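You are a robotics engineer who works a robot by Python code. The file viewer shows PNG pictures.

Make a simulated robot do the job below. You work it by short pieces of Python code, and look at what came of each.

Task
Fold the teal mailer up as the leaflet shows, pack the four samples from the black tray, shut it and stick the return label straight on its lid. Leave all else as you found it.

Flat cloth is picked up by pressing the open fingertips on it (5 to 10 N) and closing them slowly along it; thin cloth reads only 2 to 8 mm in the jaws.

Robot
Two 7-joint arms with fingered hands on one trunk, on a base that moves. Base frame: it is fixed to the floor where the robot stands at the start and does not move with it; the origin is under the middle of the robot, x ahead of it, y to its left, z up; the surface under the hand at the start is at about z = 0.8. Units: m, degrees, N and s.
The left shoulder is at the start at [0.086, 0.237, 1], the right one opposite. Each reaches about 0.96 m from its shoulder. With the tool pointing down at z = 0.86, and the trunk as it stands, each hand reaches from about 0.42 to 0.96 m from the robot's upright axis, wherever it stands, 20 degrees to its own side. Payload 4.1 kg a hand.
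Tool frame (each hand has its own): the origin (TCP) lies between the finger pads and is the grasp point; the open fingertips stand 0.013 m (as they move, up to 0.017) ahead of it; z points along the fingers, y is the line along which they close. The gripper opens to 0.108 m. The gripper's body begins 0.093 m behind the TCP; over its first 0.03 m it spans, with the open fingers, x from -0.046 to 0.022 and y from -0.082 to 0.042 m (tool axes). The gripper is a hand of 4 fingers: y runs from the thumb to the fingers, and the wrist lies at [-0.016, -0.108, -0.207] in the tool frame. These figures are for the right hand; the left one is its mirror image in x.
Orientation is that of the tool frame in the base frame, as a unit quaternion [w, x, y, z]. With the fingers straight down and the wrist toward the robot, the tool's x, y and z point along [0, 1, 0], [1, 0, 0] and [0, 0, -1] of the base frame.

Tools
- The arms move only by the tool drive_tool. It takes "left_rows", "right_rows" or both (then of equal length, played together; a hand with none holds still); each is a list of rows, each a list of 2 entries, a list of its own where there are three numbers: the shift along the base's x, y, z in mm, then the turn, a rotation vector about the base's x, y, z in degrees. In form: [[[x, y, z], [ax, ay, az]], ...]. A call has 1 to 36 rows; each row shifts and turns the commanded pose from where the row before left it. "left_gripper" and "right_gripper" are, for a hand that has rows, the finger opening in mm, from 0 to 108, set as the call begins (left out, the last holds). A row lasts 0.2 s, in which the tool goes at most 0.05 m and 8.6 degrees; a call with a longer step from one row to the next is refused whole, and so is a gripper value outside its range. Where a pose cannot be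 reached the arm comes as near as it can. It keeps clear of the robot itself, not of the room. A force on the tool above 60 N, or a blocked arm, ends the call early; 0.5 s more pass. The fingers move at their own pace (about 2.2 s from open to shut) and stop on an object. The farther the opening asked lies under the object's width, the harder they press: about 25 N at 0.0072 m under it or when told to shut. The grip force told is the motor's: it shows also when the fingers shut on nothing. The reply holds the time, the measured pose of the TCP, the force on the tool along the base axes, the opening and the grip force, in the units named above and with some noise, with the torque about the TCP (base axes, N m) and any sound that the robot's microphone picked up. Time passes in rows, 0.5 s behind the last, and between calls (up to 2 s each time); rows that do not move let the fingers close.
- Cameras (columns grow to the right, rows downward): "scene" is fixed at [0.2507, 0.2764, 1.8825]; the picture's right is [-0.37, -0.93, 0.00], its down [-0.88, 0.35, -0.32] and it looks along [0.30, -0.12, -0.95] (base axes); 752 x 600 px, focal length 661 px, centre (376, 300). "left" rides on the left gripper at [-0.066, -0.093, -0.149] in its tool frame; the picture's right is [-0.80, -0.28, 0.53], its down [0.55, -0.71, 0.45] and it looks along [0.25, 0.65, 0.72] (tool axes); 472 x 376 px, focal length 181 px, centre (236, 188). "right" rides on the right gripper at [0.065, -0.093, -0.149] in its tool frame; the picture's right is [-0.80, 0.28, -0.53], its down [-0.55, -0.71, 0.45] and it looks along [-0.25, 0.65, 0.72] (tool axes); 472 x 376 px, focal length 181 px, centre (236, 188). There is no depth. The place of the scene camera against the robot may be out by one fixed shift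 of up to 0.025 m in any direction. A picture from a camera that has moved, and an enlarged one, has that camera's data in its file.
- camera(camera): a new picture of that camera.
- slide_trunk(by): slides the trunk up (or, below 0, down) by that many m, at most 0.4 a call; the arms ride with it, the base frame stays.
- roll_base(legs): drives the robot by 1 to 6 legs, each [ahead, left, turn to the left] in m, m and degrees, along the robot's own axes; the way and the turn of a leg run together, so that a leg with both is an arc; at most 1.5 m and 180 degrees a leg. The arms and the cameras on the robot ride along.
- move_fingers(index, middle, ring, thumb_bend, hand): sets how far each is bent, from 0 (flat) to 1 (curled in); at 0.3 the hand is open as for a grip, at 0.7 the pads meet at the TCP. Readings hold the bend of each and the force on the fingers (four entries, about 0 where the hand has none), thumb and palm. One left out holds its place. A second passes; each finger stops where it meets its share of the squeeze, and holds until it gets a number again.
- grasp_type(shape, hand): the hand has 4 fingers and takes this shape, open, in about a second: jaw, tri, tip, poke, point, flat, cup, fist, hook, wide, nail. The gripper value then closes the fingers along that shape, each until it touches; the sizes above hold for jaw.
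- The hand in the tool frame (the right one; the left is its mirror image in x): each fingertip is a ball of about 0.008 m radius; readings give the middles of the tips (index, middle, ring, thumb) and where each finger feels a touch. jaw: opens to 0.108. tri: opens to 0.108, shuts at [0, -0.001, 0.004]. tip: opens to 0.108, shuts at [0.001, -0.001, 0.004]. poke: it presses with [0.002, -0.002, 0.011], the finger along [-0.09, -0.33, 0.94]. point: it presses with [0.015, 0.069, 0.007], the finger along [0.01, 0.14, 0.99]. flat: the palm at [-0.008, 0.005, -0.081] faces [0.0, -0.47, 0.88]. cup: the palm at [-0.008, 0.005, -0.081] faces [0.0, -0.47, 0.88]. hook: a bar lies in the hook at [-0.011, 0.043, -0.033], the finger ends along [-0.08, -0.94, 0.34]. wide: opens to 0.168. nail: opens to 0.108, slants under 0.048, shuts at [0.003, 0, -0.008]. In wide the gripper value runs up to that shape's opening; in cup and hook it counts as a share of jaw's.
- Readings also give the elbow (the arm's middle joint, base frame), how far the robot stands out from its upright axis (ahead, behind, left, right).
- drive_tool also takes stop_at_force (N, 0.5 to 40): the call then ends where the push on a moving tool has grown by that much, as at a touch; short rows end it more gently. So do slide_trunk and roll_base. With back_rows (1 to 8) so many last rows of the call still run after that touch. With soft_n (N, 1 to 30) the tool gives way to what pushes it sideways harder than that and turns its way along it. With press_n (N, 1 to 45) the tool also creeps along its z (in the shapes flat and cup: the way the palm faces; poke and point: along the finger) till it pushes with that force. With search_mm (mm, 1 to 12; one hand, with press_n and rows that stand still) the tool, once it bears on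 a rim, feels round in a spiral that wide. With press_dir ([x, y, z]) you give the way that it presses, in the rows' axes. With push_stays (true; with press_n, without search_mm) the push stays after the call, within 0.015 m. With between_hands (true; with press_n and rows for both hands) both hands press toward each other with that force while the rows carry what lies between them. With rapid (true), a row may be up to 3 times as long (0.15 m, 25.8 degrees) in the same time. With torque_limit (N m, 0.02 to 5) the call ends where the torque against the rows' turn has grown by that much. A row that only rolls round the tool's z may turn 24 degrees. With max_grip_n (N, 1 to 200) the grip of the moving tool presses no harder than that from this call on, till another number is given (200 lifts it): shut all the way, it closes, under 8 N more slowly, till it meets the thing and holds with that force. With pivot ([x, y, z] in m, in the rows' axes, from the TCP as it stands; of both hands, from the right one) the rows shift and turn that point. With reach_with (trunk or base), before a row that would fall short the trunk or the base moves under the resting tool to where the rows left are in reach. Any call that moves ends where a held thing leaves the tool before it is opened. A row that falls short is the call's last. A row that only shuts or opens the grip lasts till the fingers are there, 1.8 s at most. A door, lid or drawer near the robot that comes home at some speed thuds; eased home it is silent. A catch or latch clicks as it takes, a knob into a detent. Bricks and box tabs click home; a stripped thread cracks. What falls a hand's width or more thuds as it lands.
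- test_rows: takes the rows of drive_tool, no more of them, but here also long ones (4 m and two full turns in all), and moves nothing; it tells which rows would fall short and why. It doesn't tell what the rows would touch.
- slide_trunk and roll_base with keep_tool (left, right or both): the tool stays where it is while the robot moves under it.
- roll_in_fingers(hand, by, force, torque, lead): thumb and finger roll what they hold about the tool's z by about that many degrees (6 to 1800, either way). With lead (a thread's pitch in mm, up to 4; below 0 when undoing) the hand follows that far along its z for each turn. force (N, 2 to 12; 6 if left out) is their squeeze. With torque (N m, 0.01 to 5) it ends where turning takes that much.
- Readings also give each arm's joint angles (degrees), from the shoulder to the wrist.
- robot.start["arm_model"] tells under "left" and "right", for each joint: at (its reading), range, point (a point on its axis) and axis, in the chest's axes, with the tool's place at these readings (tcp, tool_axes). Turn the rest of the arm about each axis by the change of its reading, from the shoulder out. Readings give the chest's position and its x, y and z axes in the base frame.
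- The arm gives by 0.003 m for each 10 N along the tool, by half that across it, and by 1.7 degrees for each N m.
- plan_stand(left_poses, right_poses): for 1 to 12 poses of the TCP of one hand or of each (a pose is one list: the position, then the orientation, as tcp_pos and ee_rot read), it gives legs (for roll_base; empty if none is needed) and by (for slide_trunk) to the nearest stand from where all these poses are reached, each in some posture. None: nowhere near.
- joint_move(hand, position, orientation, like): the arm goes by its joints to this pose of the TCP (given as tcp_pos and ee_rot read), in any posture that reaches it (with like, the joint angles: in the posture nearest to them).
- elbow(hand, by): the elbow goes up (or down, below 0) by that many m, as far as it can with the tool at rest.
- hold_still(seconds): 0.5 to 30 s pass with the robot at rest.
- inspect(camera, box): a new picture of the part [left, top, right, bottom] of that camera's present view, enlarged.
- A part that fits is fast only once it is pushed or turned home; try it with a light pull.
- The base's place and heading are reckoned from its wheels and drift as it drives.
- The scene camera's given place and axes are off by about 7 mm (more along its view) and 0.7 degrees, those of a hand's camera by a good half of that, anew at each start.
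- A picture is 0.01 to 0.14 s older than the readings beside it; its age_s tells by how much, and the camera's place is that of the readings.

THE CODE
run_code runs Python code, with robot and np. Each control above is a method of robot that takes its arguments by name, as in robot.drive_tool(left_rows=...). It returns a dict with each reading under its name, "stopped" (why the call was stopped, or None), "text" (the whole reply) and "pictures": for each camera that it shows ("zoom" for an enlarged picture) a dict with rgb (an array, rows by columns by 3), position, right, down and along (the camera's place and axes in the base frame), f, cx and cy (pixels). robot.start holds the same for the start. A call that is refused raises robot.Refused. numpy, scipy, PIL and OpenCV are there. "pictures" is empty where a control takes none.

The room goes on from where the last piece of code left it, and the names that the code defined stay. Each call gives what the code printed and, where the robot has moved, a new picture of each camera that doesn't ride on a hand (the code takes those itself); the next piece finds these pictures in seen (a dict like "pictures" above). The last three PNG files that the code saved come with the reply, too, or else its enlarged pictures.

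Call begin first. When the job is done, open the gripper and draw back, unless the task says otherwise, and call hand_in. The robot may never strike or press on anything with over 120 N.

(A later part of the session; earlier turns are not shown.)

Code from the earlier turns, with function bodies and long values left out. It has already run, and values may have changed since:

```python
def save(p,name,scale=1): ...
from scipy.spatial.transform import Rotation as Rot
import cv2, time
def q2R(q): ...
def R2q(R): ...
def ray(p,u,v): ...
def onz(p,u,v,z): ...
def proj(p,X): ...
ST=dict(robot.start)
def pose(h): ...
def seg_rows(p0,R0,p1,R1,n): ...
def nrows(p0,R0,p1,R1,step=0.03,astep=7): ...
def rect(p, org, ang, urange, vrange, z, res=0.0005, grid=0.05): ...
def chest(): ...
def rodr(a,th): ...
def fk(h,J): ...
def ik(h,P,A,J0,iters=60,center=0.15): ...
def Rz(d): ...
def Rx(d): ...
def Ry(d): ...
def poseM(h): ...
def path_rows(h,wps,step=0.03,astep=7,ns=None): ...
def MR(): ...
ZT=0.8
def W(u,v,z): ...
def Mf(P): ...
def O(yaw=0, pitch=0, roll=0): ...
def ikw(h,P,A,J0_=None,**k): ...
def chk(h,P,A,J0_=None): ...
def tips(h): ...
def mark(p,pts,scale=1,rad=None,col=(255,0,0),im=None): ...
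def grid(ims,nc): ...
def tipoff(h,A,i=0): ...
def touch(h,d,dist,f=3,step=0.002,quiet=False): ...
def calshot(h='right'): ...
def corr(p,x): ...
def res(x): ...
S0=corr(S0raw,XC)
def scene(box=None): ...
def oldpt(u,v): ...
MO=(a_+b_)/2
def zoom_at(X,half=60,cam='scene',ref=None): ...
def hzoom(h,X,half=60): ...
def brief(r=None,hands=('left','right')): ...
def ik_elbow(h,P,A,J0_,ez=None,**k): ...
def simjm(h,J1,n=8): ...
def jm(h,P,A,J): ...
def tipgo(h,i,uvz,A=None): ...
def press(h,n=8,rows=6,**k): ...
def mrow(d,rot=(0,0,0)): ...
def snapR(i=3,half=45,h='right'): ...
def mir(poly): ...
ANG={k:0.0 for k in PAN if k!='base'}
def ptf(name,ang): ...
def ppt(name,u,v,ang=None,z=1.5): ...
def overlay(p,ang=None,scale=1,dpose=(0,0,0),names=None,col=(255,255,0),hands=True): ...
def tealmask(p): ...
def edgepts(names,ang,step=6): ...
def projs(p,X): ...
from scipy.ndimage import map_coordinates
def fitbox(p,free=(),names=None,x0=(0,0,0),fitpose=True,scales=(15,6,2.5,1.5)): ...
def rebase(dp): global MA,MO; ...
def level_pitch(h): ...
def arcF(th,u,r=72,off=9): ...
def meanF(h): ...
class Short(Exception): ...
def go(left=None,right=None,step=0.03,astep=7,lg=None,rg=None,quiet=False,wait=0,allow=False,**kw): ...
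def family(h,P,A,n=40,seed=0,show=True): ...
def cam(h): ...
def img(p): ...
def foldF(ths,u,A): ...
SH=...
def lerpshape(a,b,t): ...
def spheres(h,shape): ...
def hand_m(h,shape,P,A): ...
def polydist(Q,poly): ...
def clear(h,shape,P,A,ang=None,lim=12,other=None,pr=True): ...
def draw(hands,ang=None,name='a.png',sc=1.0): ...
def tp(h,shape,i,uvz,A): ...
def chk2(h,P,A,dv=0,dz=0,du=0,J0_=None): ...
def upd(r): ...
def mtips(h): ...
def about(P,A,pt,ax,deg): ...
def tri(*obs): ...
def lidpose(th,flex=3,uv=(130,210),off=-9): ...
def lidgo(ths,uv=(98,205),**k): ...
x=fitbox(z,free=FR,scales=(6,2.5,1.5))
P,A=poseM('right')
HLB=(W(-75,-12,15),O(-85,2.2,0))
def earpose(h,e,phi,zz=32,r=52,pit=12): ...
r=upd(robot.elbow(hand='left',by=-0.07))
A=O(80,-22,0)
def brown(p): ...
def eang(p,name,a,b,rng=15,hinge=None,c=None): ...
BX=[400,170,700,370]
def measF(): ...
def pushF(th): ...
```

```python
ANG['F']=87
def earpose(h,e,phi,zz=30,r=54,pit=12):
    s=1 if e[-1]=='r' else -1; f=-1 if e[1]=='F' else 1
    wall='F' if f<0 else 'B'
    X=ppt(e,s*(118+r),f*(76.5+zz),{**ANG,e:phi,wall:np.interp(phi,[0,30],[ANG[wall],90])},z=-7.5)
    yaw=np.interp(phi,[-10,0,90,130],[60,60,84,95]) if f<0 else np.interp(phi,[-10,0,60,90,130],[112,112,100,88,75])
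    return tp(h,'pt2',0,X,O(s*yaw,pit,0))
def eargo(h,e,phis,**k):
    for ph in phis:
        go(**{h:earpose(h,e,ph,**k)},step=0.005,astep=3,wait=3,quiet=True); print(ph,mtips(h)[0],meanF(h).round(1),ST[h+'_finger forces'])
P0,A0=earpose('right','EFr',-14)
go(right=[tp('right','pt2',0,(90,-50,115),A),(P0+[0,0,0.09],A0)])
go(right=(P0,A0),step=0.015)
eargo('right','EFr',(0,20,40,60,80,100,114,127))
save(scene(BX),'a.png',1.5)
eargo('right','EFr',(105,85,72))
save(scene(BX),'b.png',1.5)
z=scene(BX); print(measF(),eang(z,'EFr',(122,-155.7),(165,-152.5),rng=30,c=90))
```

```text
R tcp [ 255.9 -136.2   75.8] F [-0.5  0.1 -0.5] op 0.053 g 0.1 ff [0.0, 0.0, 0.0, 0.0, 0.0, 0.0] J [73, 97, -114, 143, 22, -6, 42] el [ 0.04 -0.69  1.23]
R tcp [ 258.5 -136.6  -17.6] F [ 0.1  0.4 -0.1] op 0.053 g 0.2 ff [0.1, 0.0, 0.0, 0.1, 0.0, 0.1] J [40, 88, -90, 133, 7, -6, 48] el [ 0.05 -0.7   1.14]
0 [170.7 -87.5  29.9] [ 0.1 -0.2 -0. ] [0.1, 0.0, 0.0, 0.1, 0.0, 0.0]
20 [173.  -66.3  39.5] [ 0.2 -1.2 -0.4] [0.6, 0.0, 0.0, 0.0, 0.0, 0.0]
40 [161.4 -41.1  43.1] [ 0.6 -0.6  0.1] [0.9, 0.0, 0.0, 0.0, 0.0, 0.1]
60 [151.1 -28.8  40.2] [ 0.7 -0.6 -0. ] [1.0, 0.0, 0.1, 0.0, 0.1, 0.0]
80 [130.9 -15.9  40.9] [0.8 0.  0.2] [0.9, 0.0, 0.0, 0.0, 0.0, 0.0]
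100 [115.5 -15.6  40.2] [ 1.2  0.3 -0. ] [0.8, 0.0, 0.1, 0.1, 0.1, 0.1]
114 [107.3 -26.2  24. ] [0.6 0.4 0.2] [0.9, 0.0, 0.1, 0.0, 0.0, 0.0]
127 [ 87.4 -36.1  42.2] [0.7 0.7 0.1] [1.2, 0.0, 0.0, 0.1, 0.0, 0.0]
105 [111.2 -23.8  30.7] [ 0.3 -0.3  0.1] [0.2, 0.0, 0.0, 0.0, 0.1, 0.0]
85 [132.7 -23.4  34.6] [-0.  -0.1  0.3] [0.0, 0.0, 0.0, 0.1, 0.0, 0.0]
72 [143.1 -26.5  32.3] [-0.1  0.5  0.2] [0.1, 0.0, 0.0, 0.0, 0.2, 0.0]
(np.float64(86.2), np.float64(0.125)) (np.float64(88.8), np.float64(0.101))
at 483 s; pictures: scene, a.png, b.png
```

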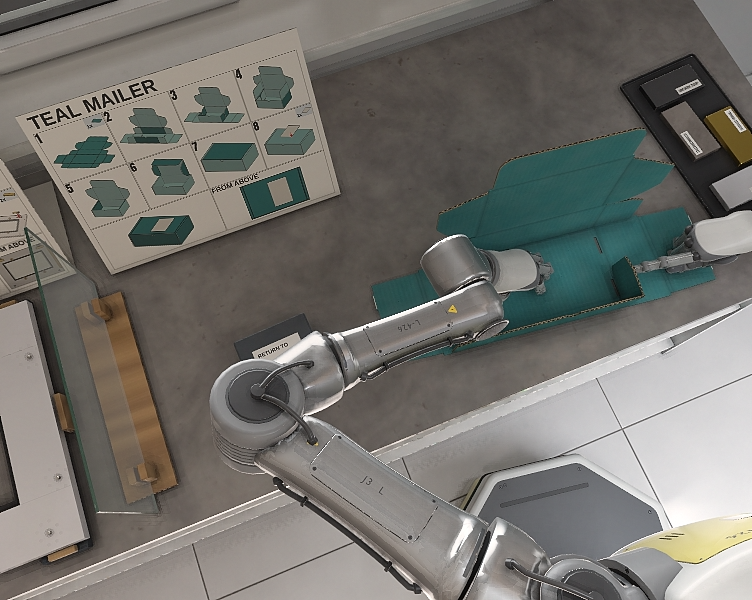

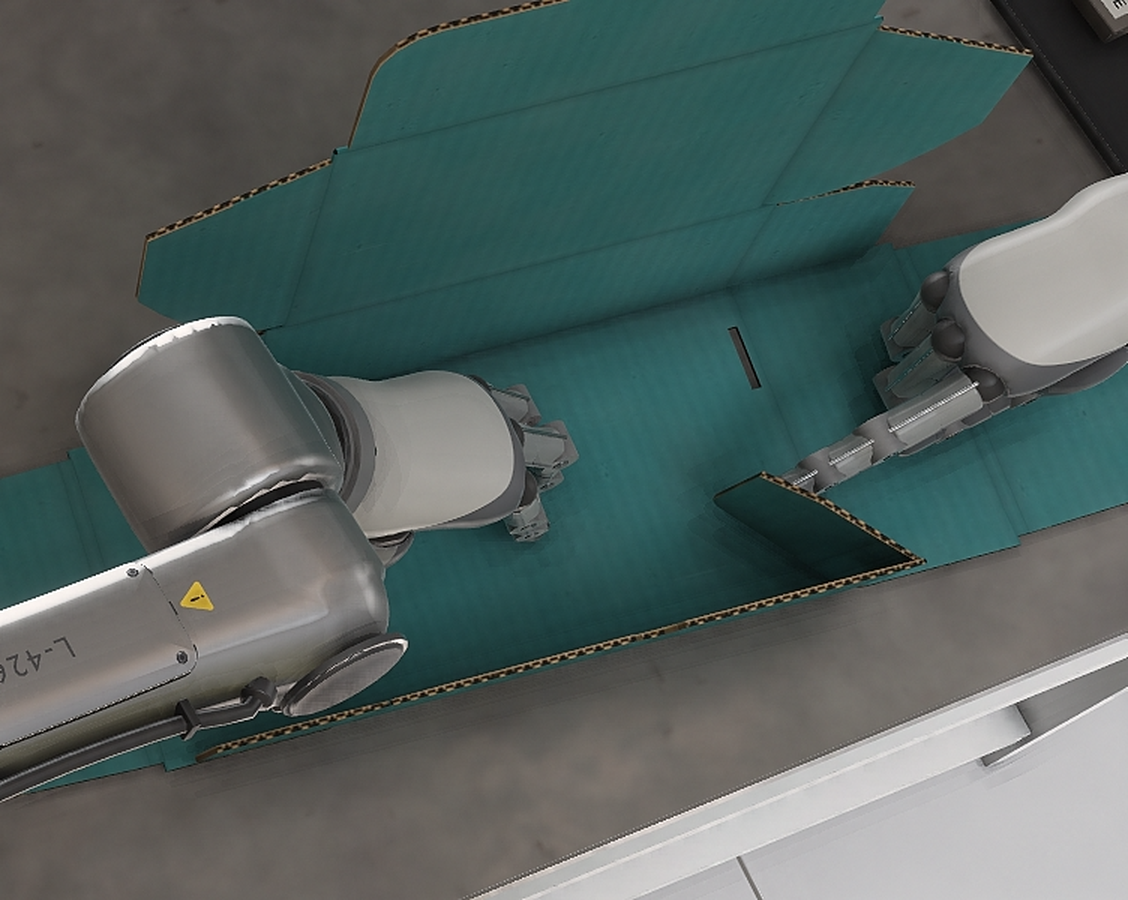

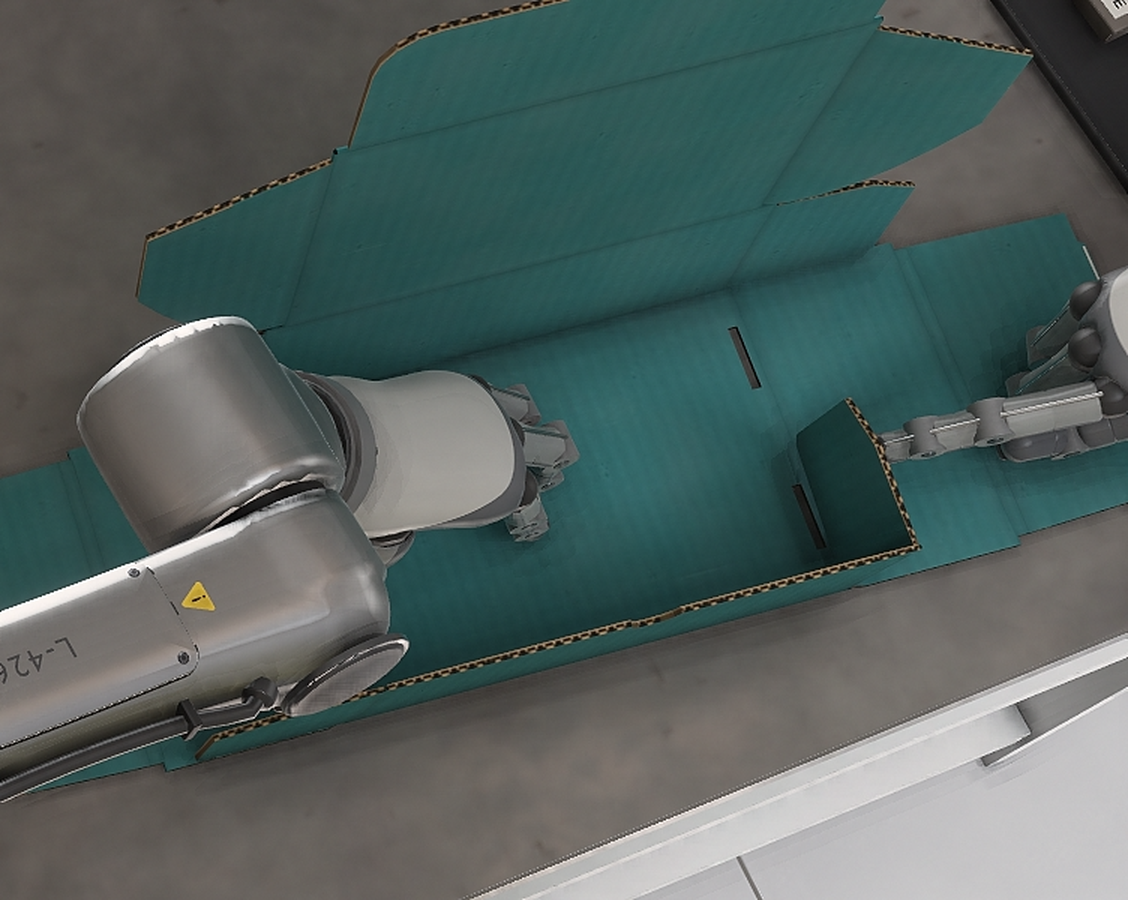

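```python
ANG.update(EFr=89,F=86.5); brief()
for nm,px in dict(a=(620,85),b=(693,55),c=(722,226)).items(): print('tray',Mf(onz(S0,*px,0.81)).round())
go(right=tp('right','pt2',0,(215,-10,60),O(90,6,0)))
r=upd(robot.elbow(hand='right',by=-0.08)); brief(r,('right',))
kw=dict(zz=36,pit=6)
P0,A0=earpose('right','EBr',-12,**kw); chk('right',P0,A0); clear('right','pt2',P0,A0,lim=30)
```

```text
L tcp [-74.6  -9.6  13.4] F [-2.7 -0.2 21.3] op 0.1023 g 0.0 ff [0.1, 8.6, 0.0, 0.0, 13.0, 0.0] J [69, 62, -85, 124, 80, -34, -8] el [0.39 0.37 1.13]
R tcp [239.9 -30.4 -14.7] F [-0.1  0.5  0.2] op 0.0535 g 0.0 ff [0.1, 0.0, 0.0, 0.0, 0.2, 0.0] J [79, 73, -122, 110, 6, 21, 53] el [ 0.19 -0.65  1.18]
tray [271. 338.  10.]
tray [432. 366.  10.]
tray [335.  19.  10.]
R tcp [314.2   1.5  24.4] F [0.2 0.4 0. ] op 0.0535 g 0.0 ff [0.0, 0.1, 0.1, 0.0, 0.1, 0.1] J [88, 73, -128, 94, -8, 43, 63] el [ 0.2  -0.65  1.22]
R tcp [312.7   1.7  23.6] F [-0.3  0.3 -0.5] op 0.0535 g 0.1 ff [0.0, 0.0, 0.0, 0.1, 0.0, 0.0] J [64, 75, -90, 89, -35, 52, 83] el [ 0.16 -0.67  1.14]
right J [ 71  35 -91  24 -35  90  59] err 0.0000 margin 22 elbow [ 0.34 -0.49  1.06] wrist [376. 214. 195.]
right {'EBr:itip': 11, 'EBr:i': 11, 'table:ttip': 25}
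at 486 s; pictures: scene
```

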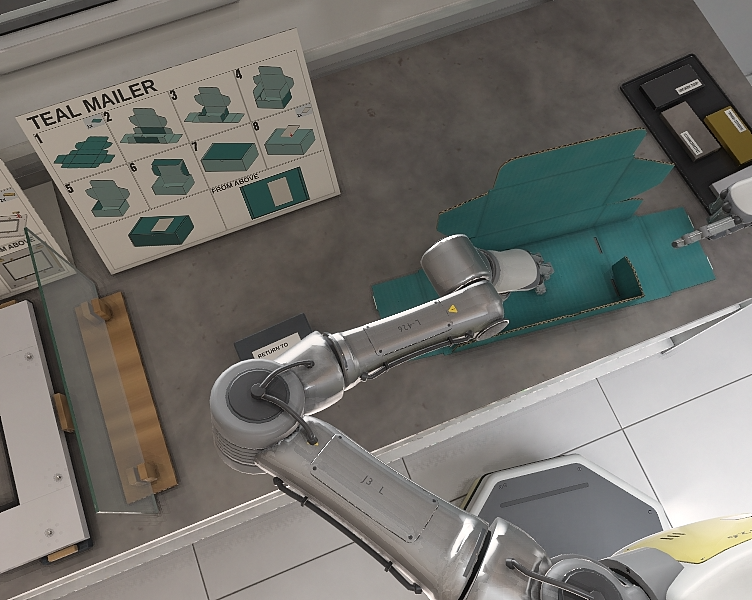

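```python
go(right=(W(350,0,170),O(85,6,0)))
P=W(350,0,170); A=O(85,6,0)
J,err,mg,pts=ikw('right',P,A,[50,60,-40,105,110,-65,-45],center=0); print(J,err,mg,pts[3]); 
c,C=chest(); Ja=np.array(ST['right_joint angles'])
for t in np.linspace(0,1,7):
    p,a,pts,_=fk('right',Ja+(J-Ja)*t); print(Mf(c+C@(p+a@[0.013,0.104,-0.026])).round(),Mf(c+C@p).round(),(c+C@pts[3]).round(2))
```

```text
R tcp [350.9  -1.3 169. ] F [-0.5 -0.3 -0.5] op 0.0535 g 0.0 ff [0.0, 0.0, 0.0, 0.0, 0.1, 0.1] J [74, 86, -86, 92, -34, 62, 94] el [ 0.12 -0.68  1.22]
[ 45.7422  77.8771 -31.3617 106.7702 122.5901 -74.719  -51.1313] 3.7704619245589343e-16 37.229802395811916 [ 0.1084 -0.6867  1.1272]
[243.  -8. 208.] [345.  -3. 172.] [ 0.11 -0.68  1.22]
[213.  92. 343.] [298. 106. 277.] [ 0.12 -0.68  1.2 ]
[264. 188. 426.] [341. 192. 350.] [ 0.12 -0.68  1.19]
[338. 255. 411.] [412. 231. 336.] [ 0.12 -0.68  1.17]
[363. 256. 315.] [440. 207. 259.] [ 0.12 -0.68  1.16]
[314. 165. 221.] [407. 122. 186.] [ 0.11 -0.69  1.14]
[249.  -4. 207.] [350.   0. 170.] [ 0.11 -0.69  1.13]
at 488 s; pictures: scene
```

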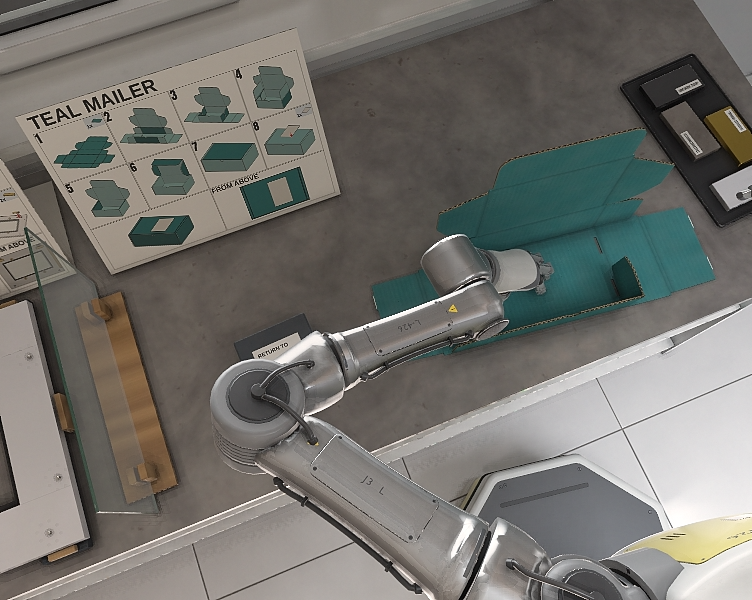

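```python
P=W(420,-30,270); A=O(80,6,0)
go(right=(P,A))
J,err,mg,pts=ikw('right',P,A,[45,80,-30,100,120,-75,-50],center=0); print(J,err,mg,pts[3])
jm('right',P,A,J)
go(right=[tp('right','pt2',0,(235,40,110),O(100,6,0)),tp('right','pt2',0,(215,98,40),A0)])
go(right=(P0,A0),step=0.012)
```

```text
R tcp [422.1 -30.1 270.7] F [ 1.1 -0.9 -0.3] op 0.0535 g 0.2 ff [0.0, 0.1, 0.1, 0.0, 0.0, 0.0] J [79, 96, -82, 89, -32, 74, 98] el [ 0.06 -0.69  1.25]
[ 46.1329  88.7967 -22.9831 102.4367 132.8349 -82.397  -50.6954] 1.8931951248028987e-16 31.165125721905014 [ 0.0583 -0.6965  1.1854]
R tcp [419.7 -30.  269.9] F [ 0.6 -0.5 -0.3] op 0.0535 g 0.1 ff [0.1, 0.1, 0.0, 0.0, 0.0, 0.0] J [47, 89, -23, 103, 133, -82, -50] el [ 0.06 -0.69  1.18]
R tcp [304.5 145.6   6.8] F [ 0.3  0.  -0.2] op 0.0535 g 0.0 ff [0.0, 0.1, 0.0, 0.0, 0.0, 0.0] J [62, 39, -42, 50, 106, -98, -94] el [ 0.31 -0.53  1.04]
R tcp [254.6 150.6  -3.1] F [-0.4 -0.2 -0.6] op 0.0535 g 0.0 ff [0.0, 0.0, 0.0, 0.1, 0.0, 0.0] J [62, 35, -42, 52, 104, -96, -90] el [ 0.32 -0.51  1.03]
at 499 s; pictures: scene
```

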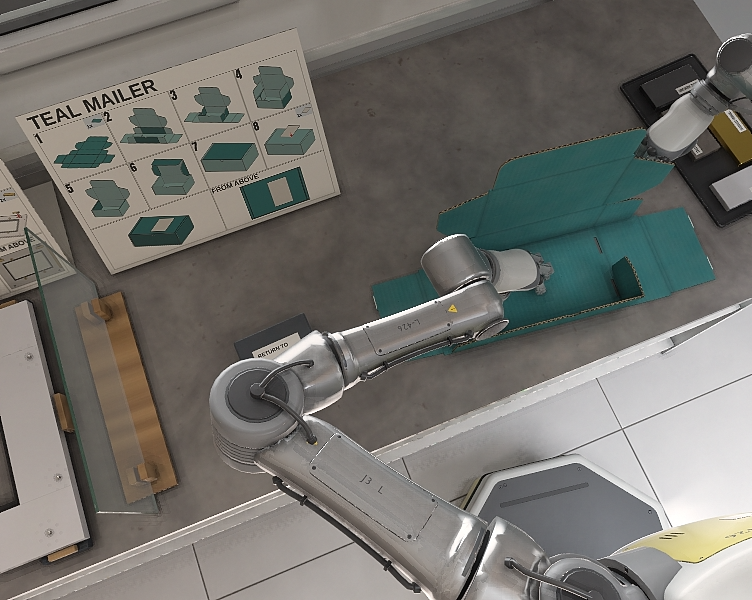

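```python
for ph in (20,60,100,128): clear('right','pt2',*earpose('right','EBr',ph,**kw),ang={'EBr':ph,'B':90},lim=10)
eargo('right','EBr',(0,20,40,60,80,100,114,128),**kw); brief()
save(scene(BX),'a.png',1.5)
eargo('right','EBr',(105,85,72),**kw)
z=scene(BX); save(z,'b.png',1.5); print(measF(),eang(z,'EBr',(122,155.7),(165,152),rng=30,c=90),eang(z,'T',(-80,382.5),(80,382.5),hinge='B'))
```

```text
right {'EBr:itip': 1, 'EBr:i': 2}
right {'EBr:itip': 0, 'EBr:i': 2}
right {'EBr:itip': 0, 'EBr:i': 2}
right {'EBr:itip': 0, 'EBr:i': 2, 'Wr:r': 4, 'Wr:palm': 5}
0 [171.4  87.5  38. ] [-0.3 -0.3 -0. ] [0.1, 0.0, 0.1, 0.1, 0.0, 0.0]
20 [168.2  63.5  48.6] [ 0.6  1.2 -0.5] [1.5, 0.0, 0.0, 0.1, 0.0, 0.0]
40 [169.   42.1  34.1] [ 1.   1.2 -0. ] [0.8, 0.0, 0.0, 0.0, 0.0, 0.1]
60 [157.1  27.2  36.1] [ 0.5  0.5 -0.1] [0.6, 0.0, 0.0, 0.1, 0.0, 0.0]
80 [135.   24.2  39.6] [ 0.9  0.  -0.3] [0.5, 0.0, 0.0, 0.0, 0.1, 0.1]
100 [118.5  19.2  35.6] [0.6 0.2 0.1] [0.5, 0.0, 0.0, 0.0, 0.1, 0.0]
114 [99.  32.  51.5] [ 0.7 -0.1 -0.2] [0.9, 0.0, 0.0, 0.1, 0.0, 0.0]
128 [98.1 25.  31. ] [ 0.7 -0.6  0.1] [0.7, 0.1, 0.1, 0.1, 0.0, 0.0]
L tcp [-74.4  -9.6  13.5] F [-0.7 -1.1 21.7] op 0.1017 g 0.3 ff [0.1, 8.1, 0.0, 0.1, 13.6, 0.1] J [68, 62, -84, 124, 80, -35, -8] el [0.39 0.37 1.13]
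R tcp [192.4  15.9   1.9] F [ 0.7 -0.6  0.1] op 0.0464 g 1.2 ff [0.7, 0.1, 0.1, 0.1, 0.0, 0.0] J [37, 56, -43, 116, 83, -58, -24] el [ 0.16 -0.63  0.98]
105 [111.6  22.8  39.6] [ 0.3  0.2 -0.2] [0.3, 0.0, 0.0, 0.0, 0.0, 0.1]
85 [131.6  21.   35.1] [0.3 0.5 0.4] [0.0, 0.0, 0.0, 0.0, 0.0, 0.0]
72 [143.   28.2  41.5] [0.1 0.1 0.3] [0.1, 0.0, 0.0, 0.1, 0.0, 0.0]
(np.float64(86.2), np.float64(0.123)) (np.float64(85.5), np.float64(0.09)) (np.float64(100.2), np.float64(0.001))
at 524 s; pictures: scene, a.png, b.png
```

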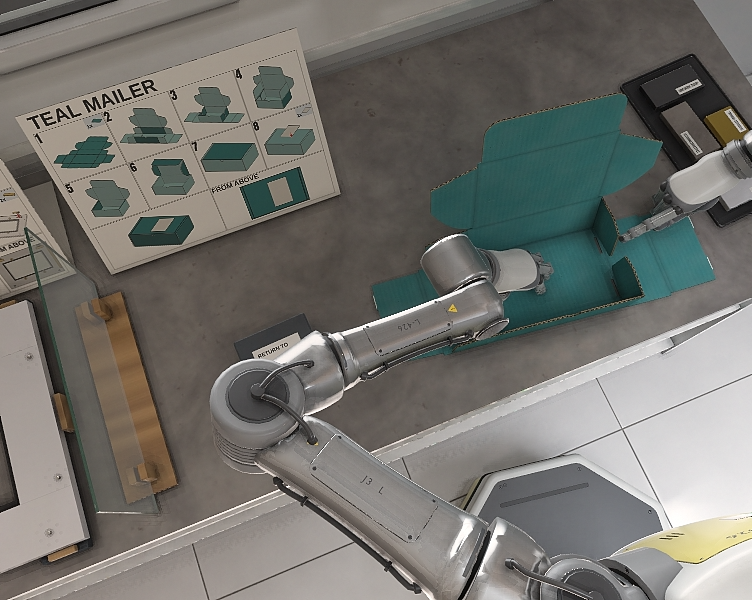

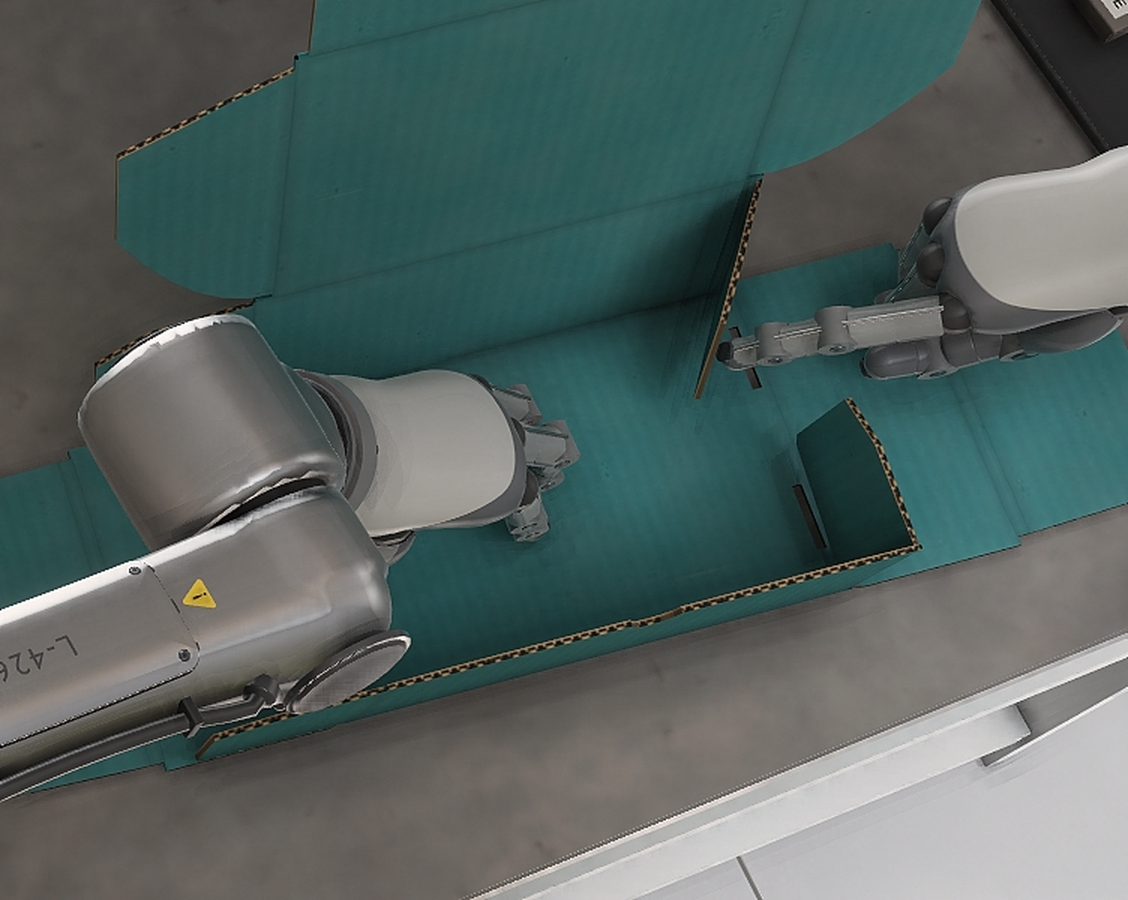

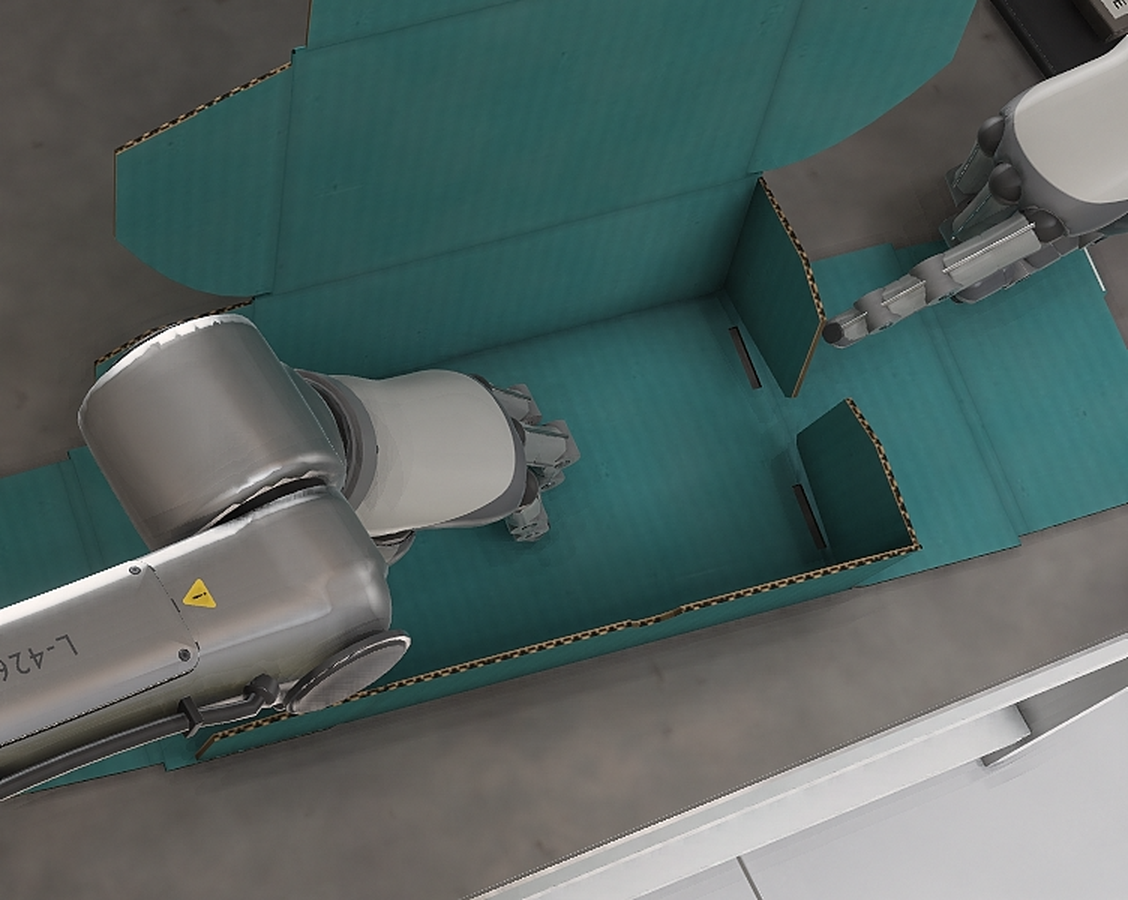

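```python
z=scene([360,50,752,400]); ANG.update(B=73,EBr=88); x=fitbox(z,free=['B','L','Wr','Wl','EBr'],scales=(6,2.5,1.5)); print(x)
ANG.update(dict(zip(['B','L','Wr','Wl','EBr'],x[3:]))); rebase(x)
overlay(z,scale=1.5).save('a.png')
go(left=(W(-85,-12,130),None),right=tp('right','pt2',0,(200,10,140),O(88,0,0)),step=0.02)
go(left=(W(-310,-90,150),O(-65,6,0)))
upd(robot.grasp_type(shape='jaw',hand='right')); upd(robot.grasp_type(shape='point',hand='left')); upd(robot.move_fingers(index=0.0,hand='left'))
HRB=(W(38,-12,15),O(88,2.2,0)); clear('right','jaw',*HRB,lim=20); clear('right','jaw',*HRB,ang={'B':92},lim=20); chk('right',*HRB)
kw=dict(zz=36,pit=6)
for e in('EFl','EBl'):
    for ph in(-12,60,128): chk('left',*earpose('left',e,ph,**kw)); clear('left','pt2',*earpose('left',e,ph,**kw),ang={e:ph,'B':88},lim=5,other=('right','jaw',*HRB))
print(ST['left_fingertips'])
```

```text
[ 0.1379  0.6937 -0.0859 73.6276  2.112  11.612   0.8096 91.3735]
frame [ 0.4938 -0.126   0.    ] -6.852215609214733
L tcp [-86.3 -15.1 119.6] F [0.2 0.  0.3] op 0.1048 g 0.1 ff [0.1, 0.0, 0.1, 0.0, 0.0, 0.0] J [78, 69, -78, 129, 97, -41, -11] el [0.38 0.39 1.19]
R tcp [303.5  20.4 113.7] F [-0.4  0.2  0.7] op 0.0537 g 0.1 ff [0.1, 0.0, 0.0, 0.0, 0.0, 0.0] J [47, 68, -35, 110, 109, -76, -45] el [ 0.15 -0.66  1.08]
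L tcp [-310.7  -91.4  149.3] F [ 0.6 -0.  -0.1] op 0.1048 g 0.1 ff [0.0, 0.0, 0.1, 0.0, 0.0, 0.1] J [66, 110, -73, 138, 123, -33, -36] el [0.15 0.51 1.27]
right {'base:itip': 3, 'base:r': 12, 'base:m': 8, 'base:mtip': 3, 'base:ttip': 0, 'base:t': 6, 'base:i': 8, 'base:rtip': 7, 'EFr:ttip': 11, 'EFr:t': 11, 'EBr:t': 16, 'Sr:ttip': 14, 'Sr:t': 17, 'table:ttip': 3}
right {'base:itip': 3, 'base:r': 12, 'base:m': 8, 'base:mtip': 3, 'base:ttip': 0, 'base:t': 6, 'base:i': 8, 'base:rtip': 7, 'EFr:ttip': 11, 'EFr:t': 11, 'EBr:ttip': 12, 'EBr:t': 12, 'Sr:ttip': 14, 'Sr:t': 17, 'Wr:wristtip': 16, 'Wr:wrist': 8, 'table:ttip': 3}
right J [ 55  44 -62 117  79 -57 -15] err 0.0000 margin 27 elbow [ 0.27 -0.56  1.01] wrist [160.  -0. 218.]
left J [ 41  98 -89 141  28 -11  31] err 0.0000 margin 3 elbow [0.2  0.51 1.19] wrist [-387. -191.  195.]
left {'EFl:itip': 0, 'EFl:i': 0, 'other:itip/m': 149}
left J [ 32  82 -50 126 100 -39 -36] err 0.0000 margin 18 elbow [0.24 0.49 1.1 ] wrist [-388.  -63.  197.]
left {'EFl:itip': -1, 'EFl:i': 1, 'other:itip/m': 105}
left J [ 38  65 -44 114 104 -61 -50] err 0.0000 margin 30 elbow [0.31 0.43 1.03] wrist [-324.   19.  197.]
left {'EFl:itip': 1, 'EFl:i': 3, 'other:itip/m': 46}
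left J [ 61  43 -48  51 112 -93 -94] err 0.0000 margin 22 elbow [0.43 0.28 1.05] wrist [-376.  221.  190.]
left {'other:itip/r': 145}
left J [ 43  58 -39  92 110 -77 -68] err 0.0000 margin 38 elbow [0.34 0.4  1.02] wrist [-379.  104.  197.]
left {'EBl:itip': -1, 'EBl:i': 1, 'other:itip/m': 104}
left J [ 42  70 -55 118  92 -43 -28] err 0.0000 margin 26 elbow [0.31 0.45 1.07] wrist [-326.   -1.  197.]
left {'EBl:itip': 1, 'EBl:i': 3, 'other:itip/r': 44}
[[-0.0124, 0.0981, -0.0183], [0.0092, -0.0079, -0.0595], [0.0271, -0.0099, -0.0678], [-0.0108, 0.0336, -0.0292]]
at 533 s; pictures: scene, a.png
```

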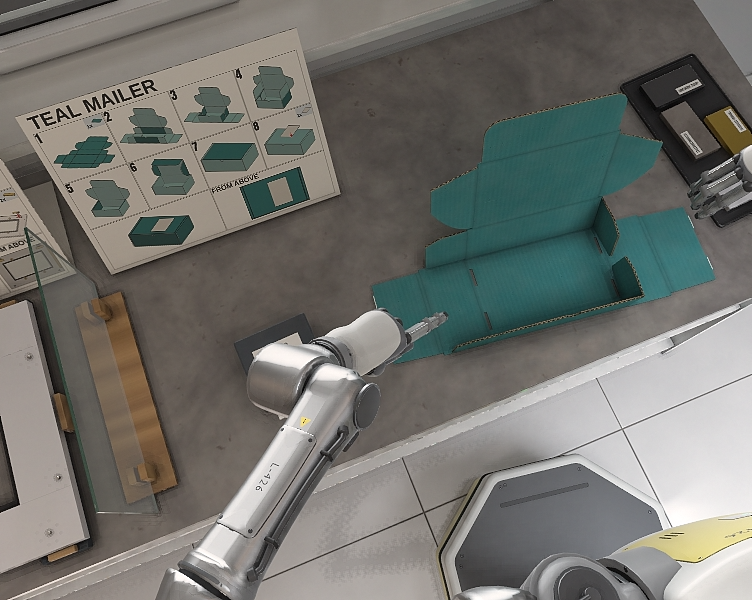

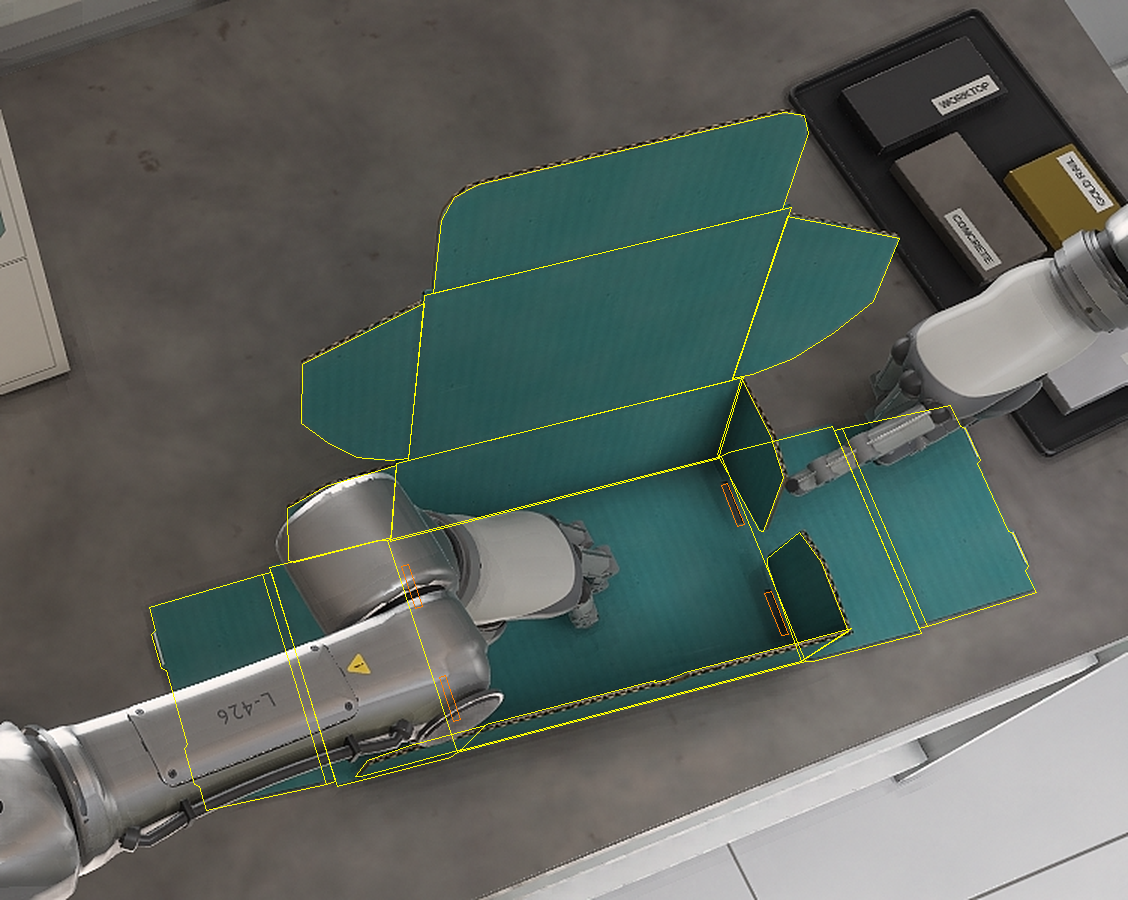

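```python
go(right=[(W(200,-12,150),HRB[1]),(W(38,-12,140),HRB[1]),(W(38,-12,24),HRB[1])]); touch('right',[0,0,-1],0.02,f=3,quiet=True); press('right',20,rows=10)
r=upd(robot.elbow(hand='left',by=-0.09)); brief(r,('left',))
def earpose(h,e,phi,zz=36,r=54,pit=6):
    s=1 if e[-1]=='r' else -1; f=-1 if e[1]=='F' else 1
    wall='F' if f<0 else 'B'
    X=ppt(e,s*(118+r),f*(76.5+zz),{**ANG,e:phi,wall:np.interp(phi,[0,30,80,125],[ANG[wall],88,88,86 if f<0 else 80])},z=-7.5)
    yaw=np.interp(phi,[-10,0,90,130],[68,68,86,95]) if f<0 else np.interp(phi,[-10,0,60,90,130],[112,112,100,88,75])
    return tp(h,'pt2',0,X,O(s*yaw,pit,0))
def eargo(h,e,phis,**k):
    for ph in phis:
        T=earpose(h,e,ph,**k)
        go(**{h:T},step=0.005,astep=3,wait=3,quiet=True); p,A=poseM(h)
        print(ph,mtips(h)[0],'err',((p-T[0])*1000).round(1),'%.1f'%np.degrees(Rot.from_matrix(A@T[1].T).magnitude()),ST[h+'_fingertips'][0],meanF(h).round(1),ST[h+'_finger forces'][0],np.round(ST[h+'_joint angles']).astype(int))
P0,A0=earpose('left','EFl',-14)
go(left=[(P0+[0,0,0.09],A0)]); go(left=(P0,A0),step=0.015)
eargo('left','EFl',(0,20,40,60,80,100,114,128))
save(scene(BX),'a.png',1.5)
eargo('left','EFl',(105,85,72))
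z=scene(BX); save(z,'b.png',1.5); print(measF(),eang(z,'EFl',(-122,-155.7),(-165,-152.5),rng=30,c=90))
```

```text
R tcp [38.6 -9.4 24.6] F [ 0.2 -0.4  0.9] op 0.1051 g 0.1 ff [0.1, 0.0, 0.0, 0.0, 0.0, 0.1] J [52, 42, -56, 117, 77, -63, -14] el [ 0.26 -0.55  0.99]
R tcp [ 41.8 -12.1  13.3] F [ 2.1 -1.4 18.1] op 0.1021 g 0.1 ff [0.1, 10.1, 0.0, 0.0, 10.8, 0.1] J [51, 42, -56, 117, 76, -62, -15] el [ 0.26 -0.55  0.98]
L tcp [-310.9  -89.6  149.3] F [-2.9 -1.6  0.3] op 0.0543 g 0.0 ff [0.1, 0.0, 0.0, 0.0, 0.0, 0.0] J [-6, 97, 7, 135, 114, -46, -26] el [0.14 0.53 1.18]
L tcp [-268.4 -124.8   88.4] F [-0.2 -0.3  1.2] op 0.0543 g 0.0 ff [0.0, 0.0, 0.1, 0.0, 0.0, 0.1] J [-4, 80, 0, 144, 92, -55, -17] el [0.14 0.52 1.06]
L tcp [-262.6 -128.6    3.4] F [-0.  -0.7  0.2] op 0.0543 g 0.1 ff [0.0, 0.0, 0.0, 0.1, 0.0, 0.0] J [-6, 68, -9, 140, 79, -57, -22] el [0.12 0.51 0.99]
0 [-170.7  -85.3   38. ] err [ 1.6 -0.9  0.5] 0.3 [-0.0129, 0.1038, -0.0259] [-0.  -0.  -0.4] 0.1 [ -4  67 -10 138  81 -58 -23]
20 [-171.3  -70.3   40.3] err [-1.7  1.2 -0.5] 0.5 [-0.0129, 0.1047, -0.0275] [-0.6 -1.1  0.3] 1.2 [  2  67 -12 132  87 -60 -31]
40 [-162.6  -42.3   46.3] err [ 2.4 -1.1  0.6] 0.3 [-0.008, 0.1069, -0.0315] [-0.6 -0.8 -0.2] 1.1 [  9  65 -15 127  90 -63 -35]
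60 [-156.5  -30.4   37.6] err [-0.1  2.8 -1. ] 0.3 [-0.0079, 0.103, -0.0245] [-0.8 -0.5 -0.2] 1.0 [ 14  63 -18 123  92 -66 -38]
80 [-138.7  -20.7   35.5] err [ 0.1 -1.1 -0.4] 0.3 [-0.008, 0.0996, -0.022] [-1.3 -0.1  0.1] 0.4 [ 20  60 -21 120  93 -69 -40]
100 [-118.3  -19.9   42.6] err [-0.6  1.4  0.7] 0.5 [-0.0078, 0.1038, -0.0267] [-0.8  0.2  0.2] 0.8 [ 24  58 -24 118  94 -72 -43]
114 [-103.9  -20.5   41.3] err [ 1.2 -0.4 -0.4] 0.3 [-0.0093, 0.1032, -0.0258] [-0.6  0.8  0.1] 0.6 [ 27  56 -26 116  95 -74 -44]
128 [-91.6 -36.6  44.2] err [-1.2  0.4  1.8] 0.5 [-0.0179, 0.1039, -0.0268] [-0.6  0.7 -0.1] 1.1 [ 29  55 -27 116  95 -75 -45]
105 [-111.2  -24.9   39.9] err [-0.5 -0.6 -1.4] 0.3 [-0.013, 0.1039, -0.0261] [-0.5  0.   0.3] 0.5 [ 25  57 -25 117  94 -72 -43]
85 [-129.5  -23.6   42.4] err [ 0.6 -1.   0.8] 0.2 [-0.012, 0.1046, -0.0268] [-0.1 -0.2  0.3] 0.0 [ 21  60 -22 119  93 -70 -41]
72 [-141.4  -28.1   40.4] err [-0.5 -0.6 -0.8] 0.2 [-0.012, 0.1046, -0.0268] [ 0.1  0.  -0.3] 0.0 [ 18  61 -20 121  93 -68 -39]
(np.float64(86.2), np.float64(0.126)) (np.float64(95.8), np.float64(0.127))
at 573 s; pictures: scene, a.png, b.png
```

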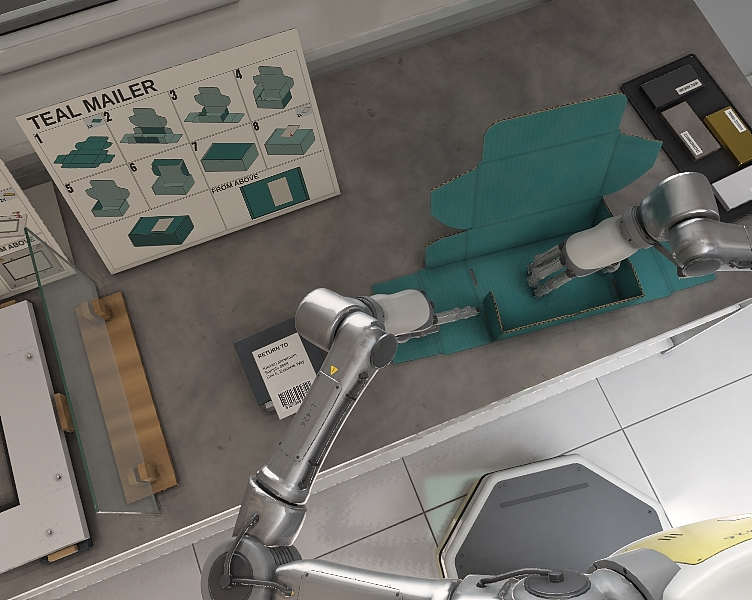

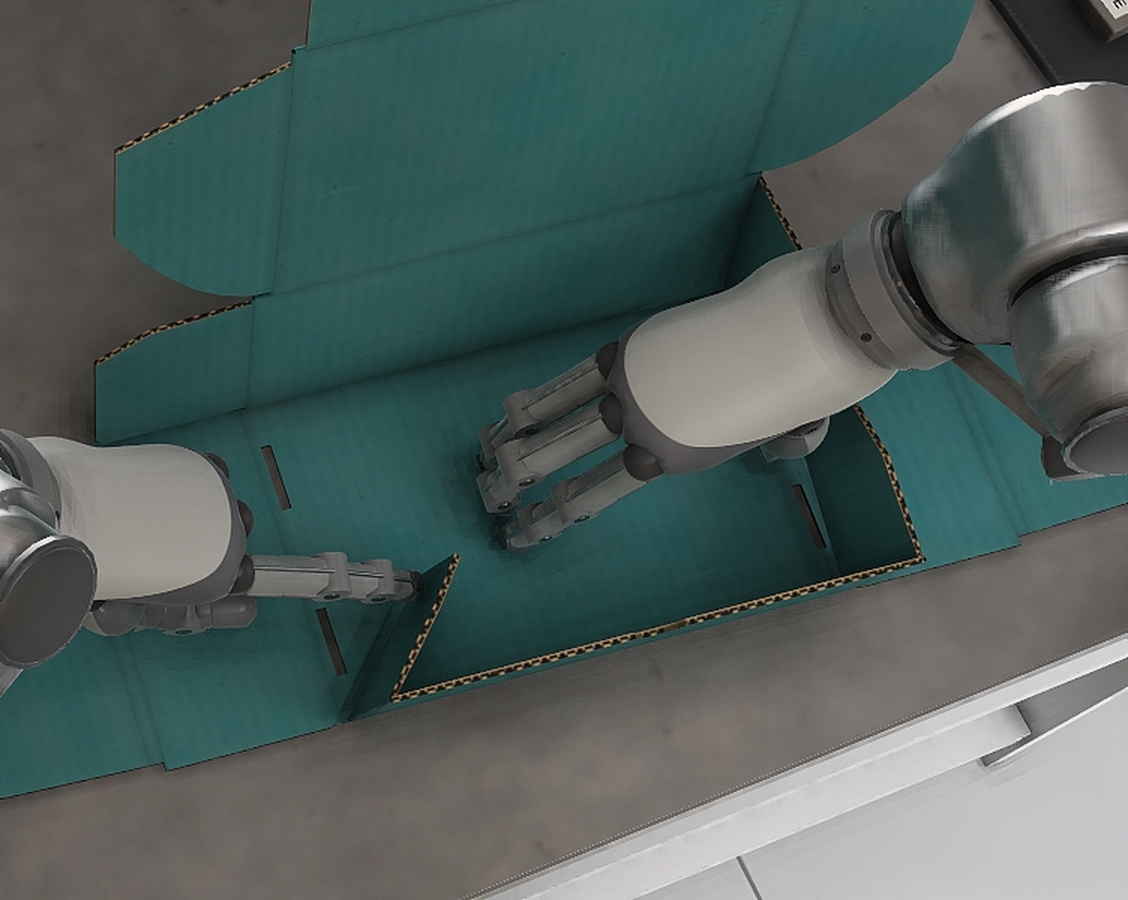

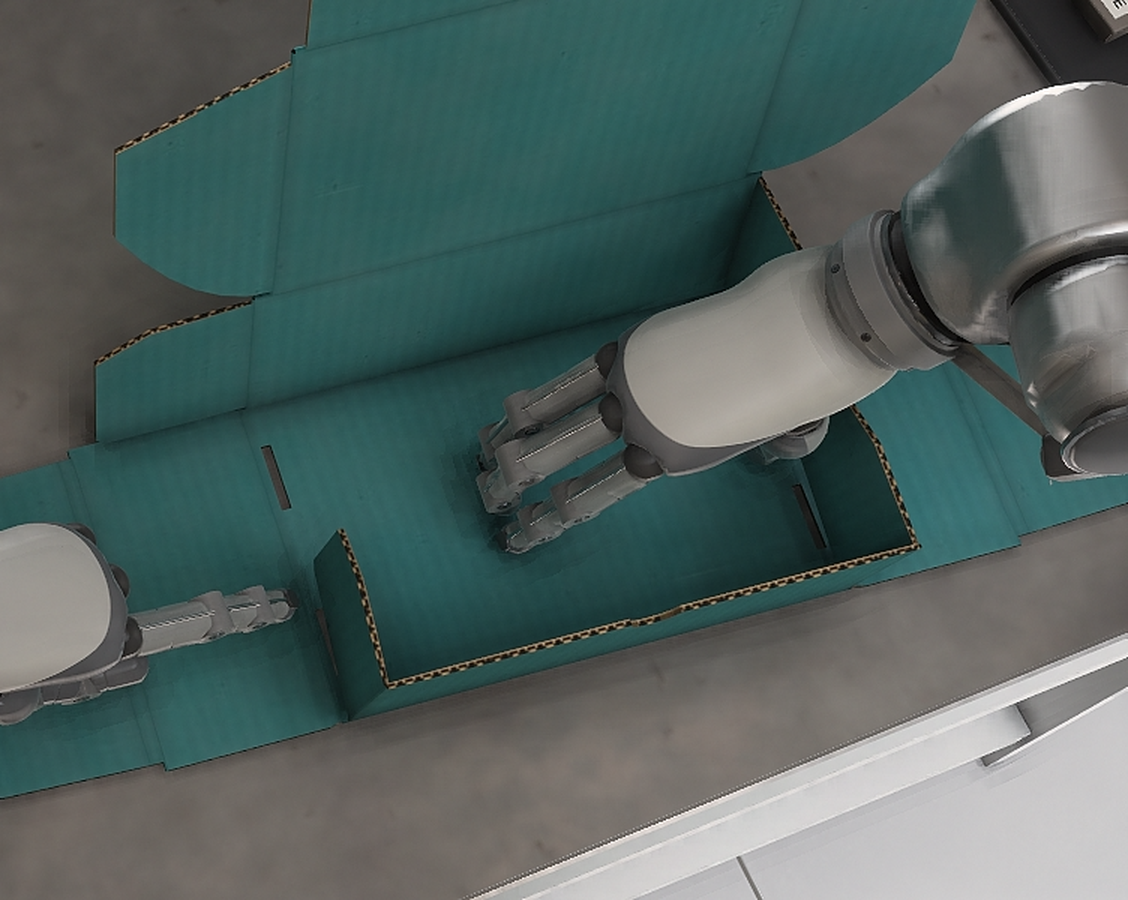

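```python
ANG['EFl']=96
P0,A0=earpose('left','EBl',-10)
go(left=[tp('left','pt2',0,(-215,-10,50),O(-90,6,0)),tp('left','pt2',0,(-215,105,42),A0)])
go(left=(P0,A0),step=0.012)
eargo('left','EBl',(0,10,25,42,60,80,100,114,127))
save(scene(BX),'a.png',1.5)
eargo('left','EBl',(105,85,72))
z=scene([360,50,752,400]); ANG.update(EBl=90); FR=['B','L','Wr','Wl','EBr','EBl']; x=fitbox(z,free=FR,scales=(6,2.5,1.5)); print(x)
ANG.update(dict(zip(FR,x[3:]))); overlay(z,dpose=x,scale=1.5).save('b.png')
```

```text
L tcp [-302.4  155.8    7. ] F [-0.  -0.7 -0.5] op 0.055 g 0.0 ff [0.0, 0.0, 0.1, 0.1, 0.0, 0.1] J [57, 42, -31, 51, 100, -103, -94] el [0.41 0.29 1.03]
L tcp [-257.9  151.7   -4.7] F [-0.6  0.2 -0.1] op 0.055 g 0.0 ff [0.0, 0.1, 0.0, 0.1, 0.0, 0.0] J [54, 40, -31, 58, 99, -100, -89] el [0.41 0.28 1.01]
0 [-170.4   98.3   36.2] err [ 2.5 -0.1  0.8] 0.2 [-0.012, 0.1046, -0.0268] [ 0.1 -0.1 -0.1] 0.0 [  53   41  -30   60  100 -100  -87]
10 [-171.1   83.    38.1] err [-1.8 -0.1 -0.9] 0.4 [-0.0113, 0.1041, -0.0264] [ 0.1  0.7 -0.2] 0.7 [ 49  44 -28  68 101 -98 -82]
25 [-170.    69.9   39.1] err [-1.4  1.1  0.4] 0.3 [-0.0058, 0.1025, -0.0256] [-0.3  1.1 -0.2] 0.8 [ 45  48 -28  78 102 -94 -76]
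42 [-163.6   54.5   36.1] err [ 1.1 -0.2 -1.4] 0.2 [-0.0082, 0.1021, -0.0242] [-0.7  0.7  0. ] 0.7 [ 41  50 -27  86 102 -90 -70]
60 [-152.8   38.6   39.8] err [-0.  -0.2  1.5] 0.3 [-0.0098, 0.1023, -0.0241] [-0.8  0.2 -0.2] 0.7 [ 37  52 -26  94 102 -86 -64]
80 [-137.3   30.5   39.5] err [-1.1  1.2 -0.6] 0.2 [-0.0074, 0.103, -0.0257] [-0.8  0.3 -0.3] 0.9 [ 31  54 -24 104  98 -79 -53]
100 [-118.5   31.3   39.1] err [-0.3 -1.1 -1. ] 0.5 [-0.0073, 0.1011, -0.0229] [-0.6 -0.2 -0. ] 0.8 [ 29  54 -24 110  92 -74 -42]
114 [-104.5   23.8   47.7] err [1.4 1.5 0.6] 0.6 [-0.0191, 0.1038, -0.0268] [-0.5 -0.2  0.1] 0.9 [ 27  54 -24 114  88 -71 -35]
127 [-93.3  37.4  44.7] err [-0.2 -1.7  1.1] 0.2 [-0.0103, 0.1011, -0.0236] [-0.7 -0.8  0.3] 0.9 [ 26  53 -25 118  82 -69 -27]
105 [-113.1   26.3   45.5] err [-1.6  1.4  0.9] 0.2 [-0.0113, 0.1042, -0.0261] [-0.4 -0.5 -0. ] 0.1 [ 28  55 -24 112  91 -72 -39]
85 [-128.1   27.5   44.2] err [ 1.6 -0.9 -0.7] 0.3 [-0.0128, 0.1063, -0.0296] [0.1 0.2 0.6] 0.0 [ 31  54 -24 106  96 -77 -50]
72 [-139.1   28.9   43.5] err [-0.3 -1.4 -0.8] 0.2 [-0.0128, 0.1063, -0.0296] [-0.3 -0.1  0.1] 0.0 [ 34  53 -25 100 100 -82 -57]
[-0.3428  0.3973 -0.0123 73.0356  2.3746 11.4658  1.5847 92.699  92.3269]
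at 605 s; pictures: scene, a.png, b.png
```

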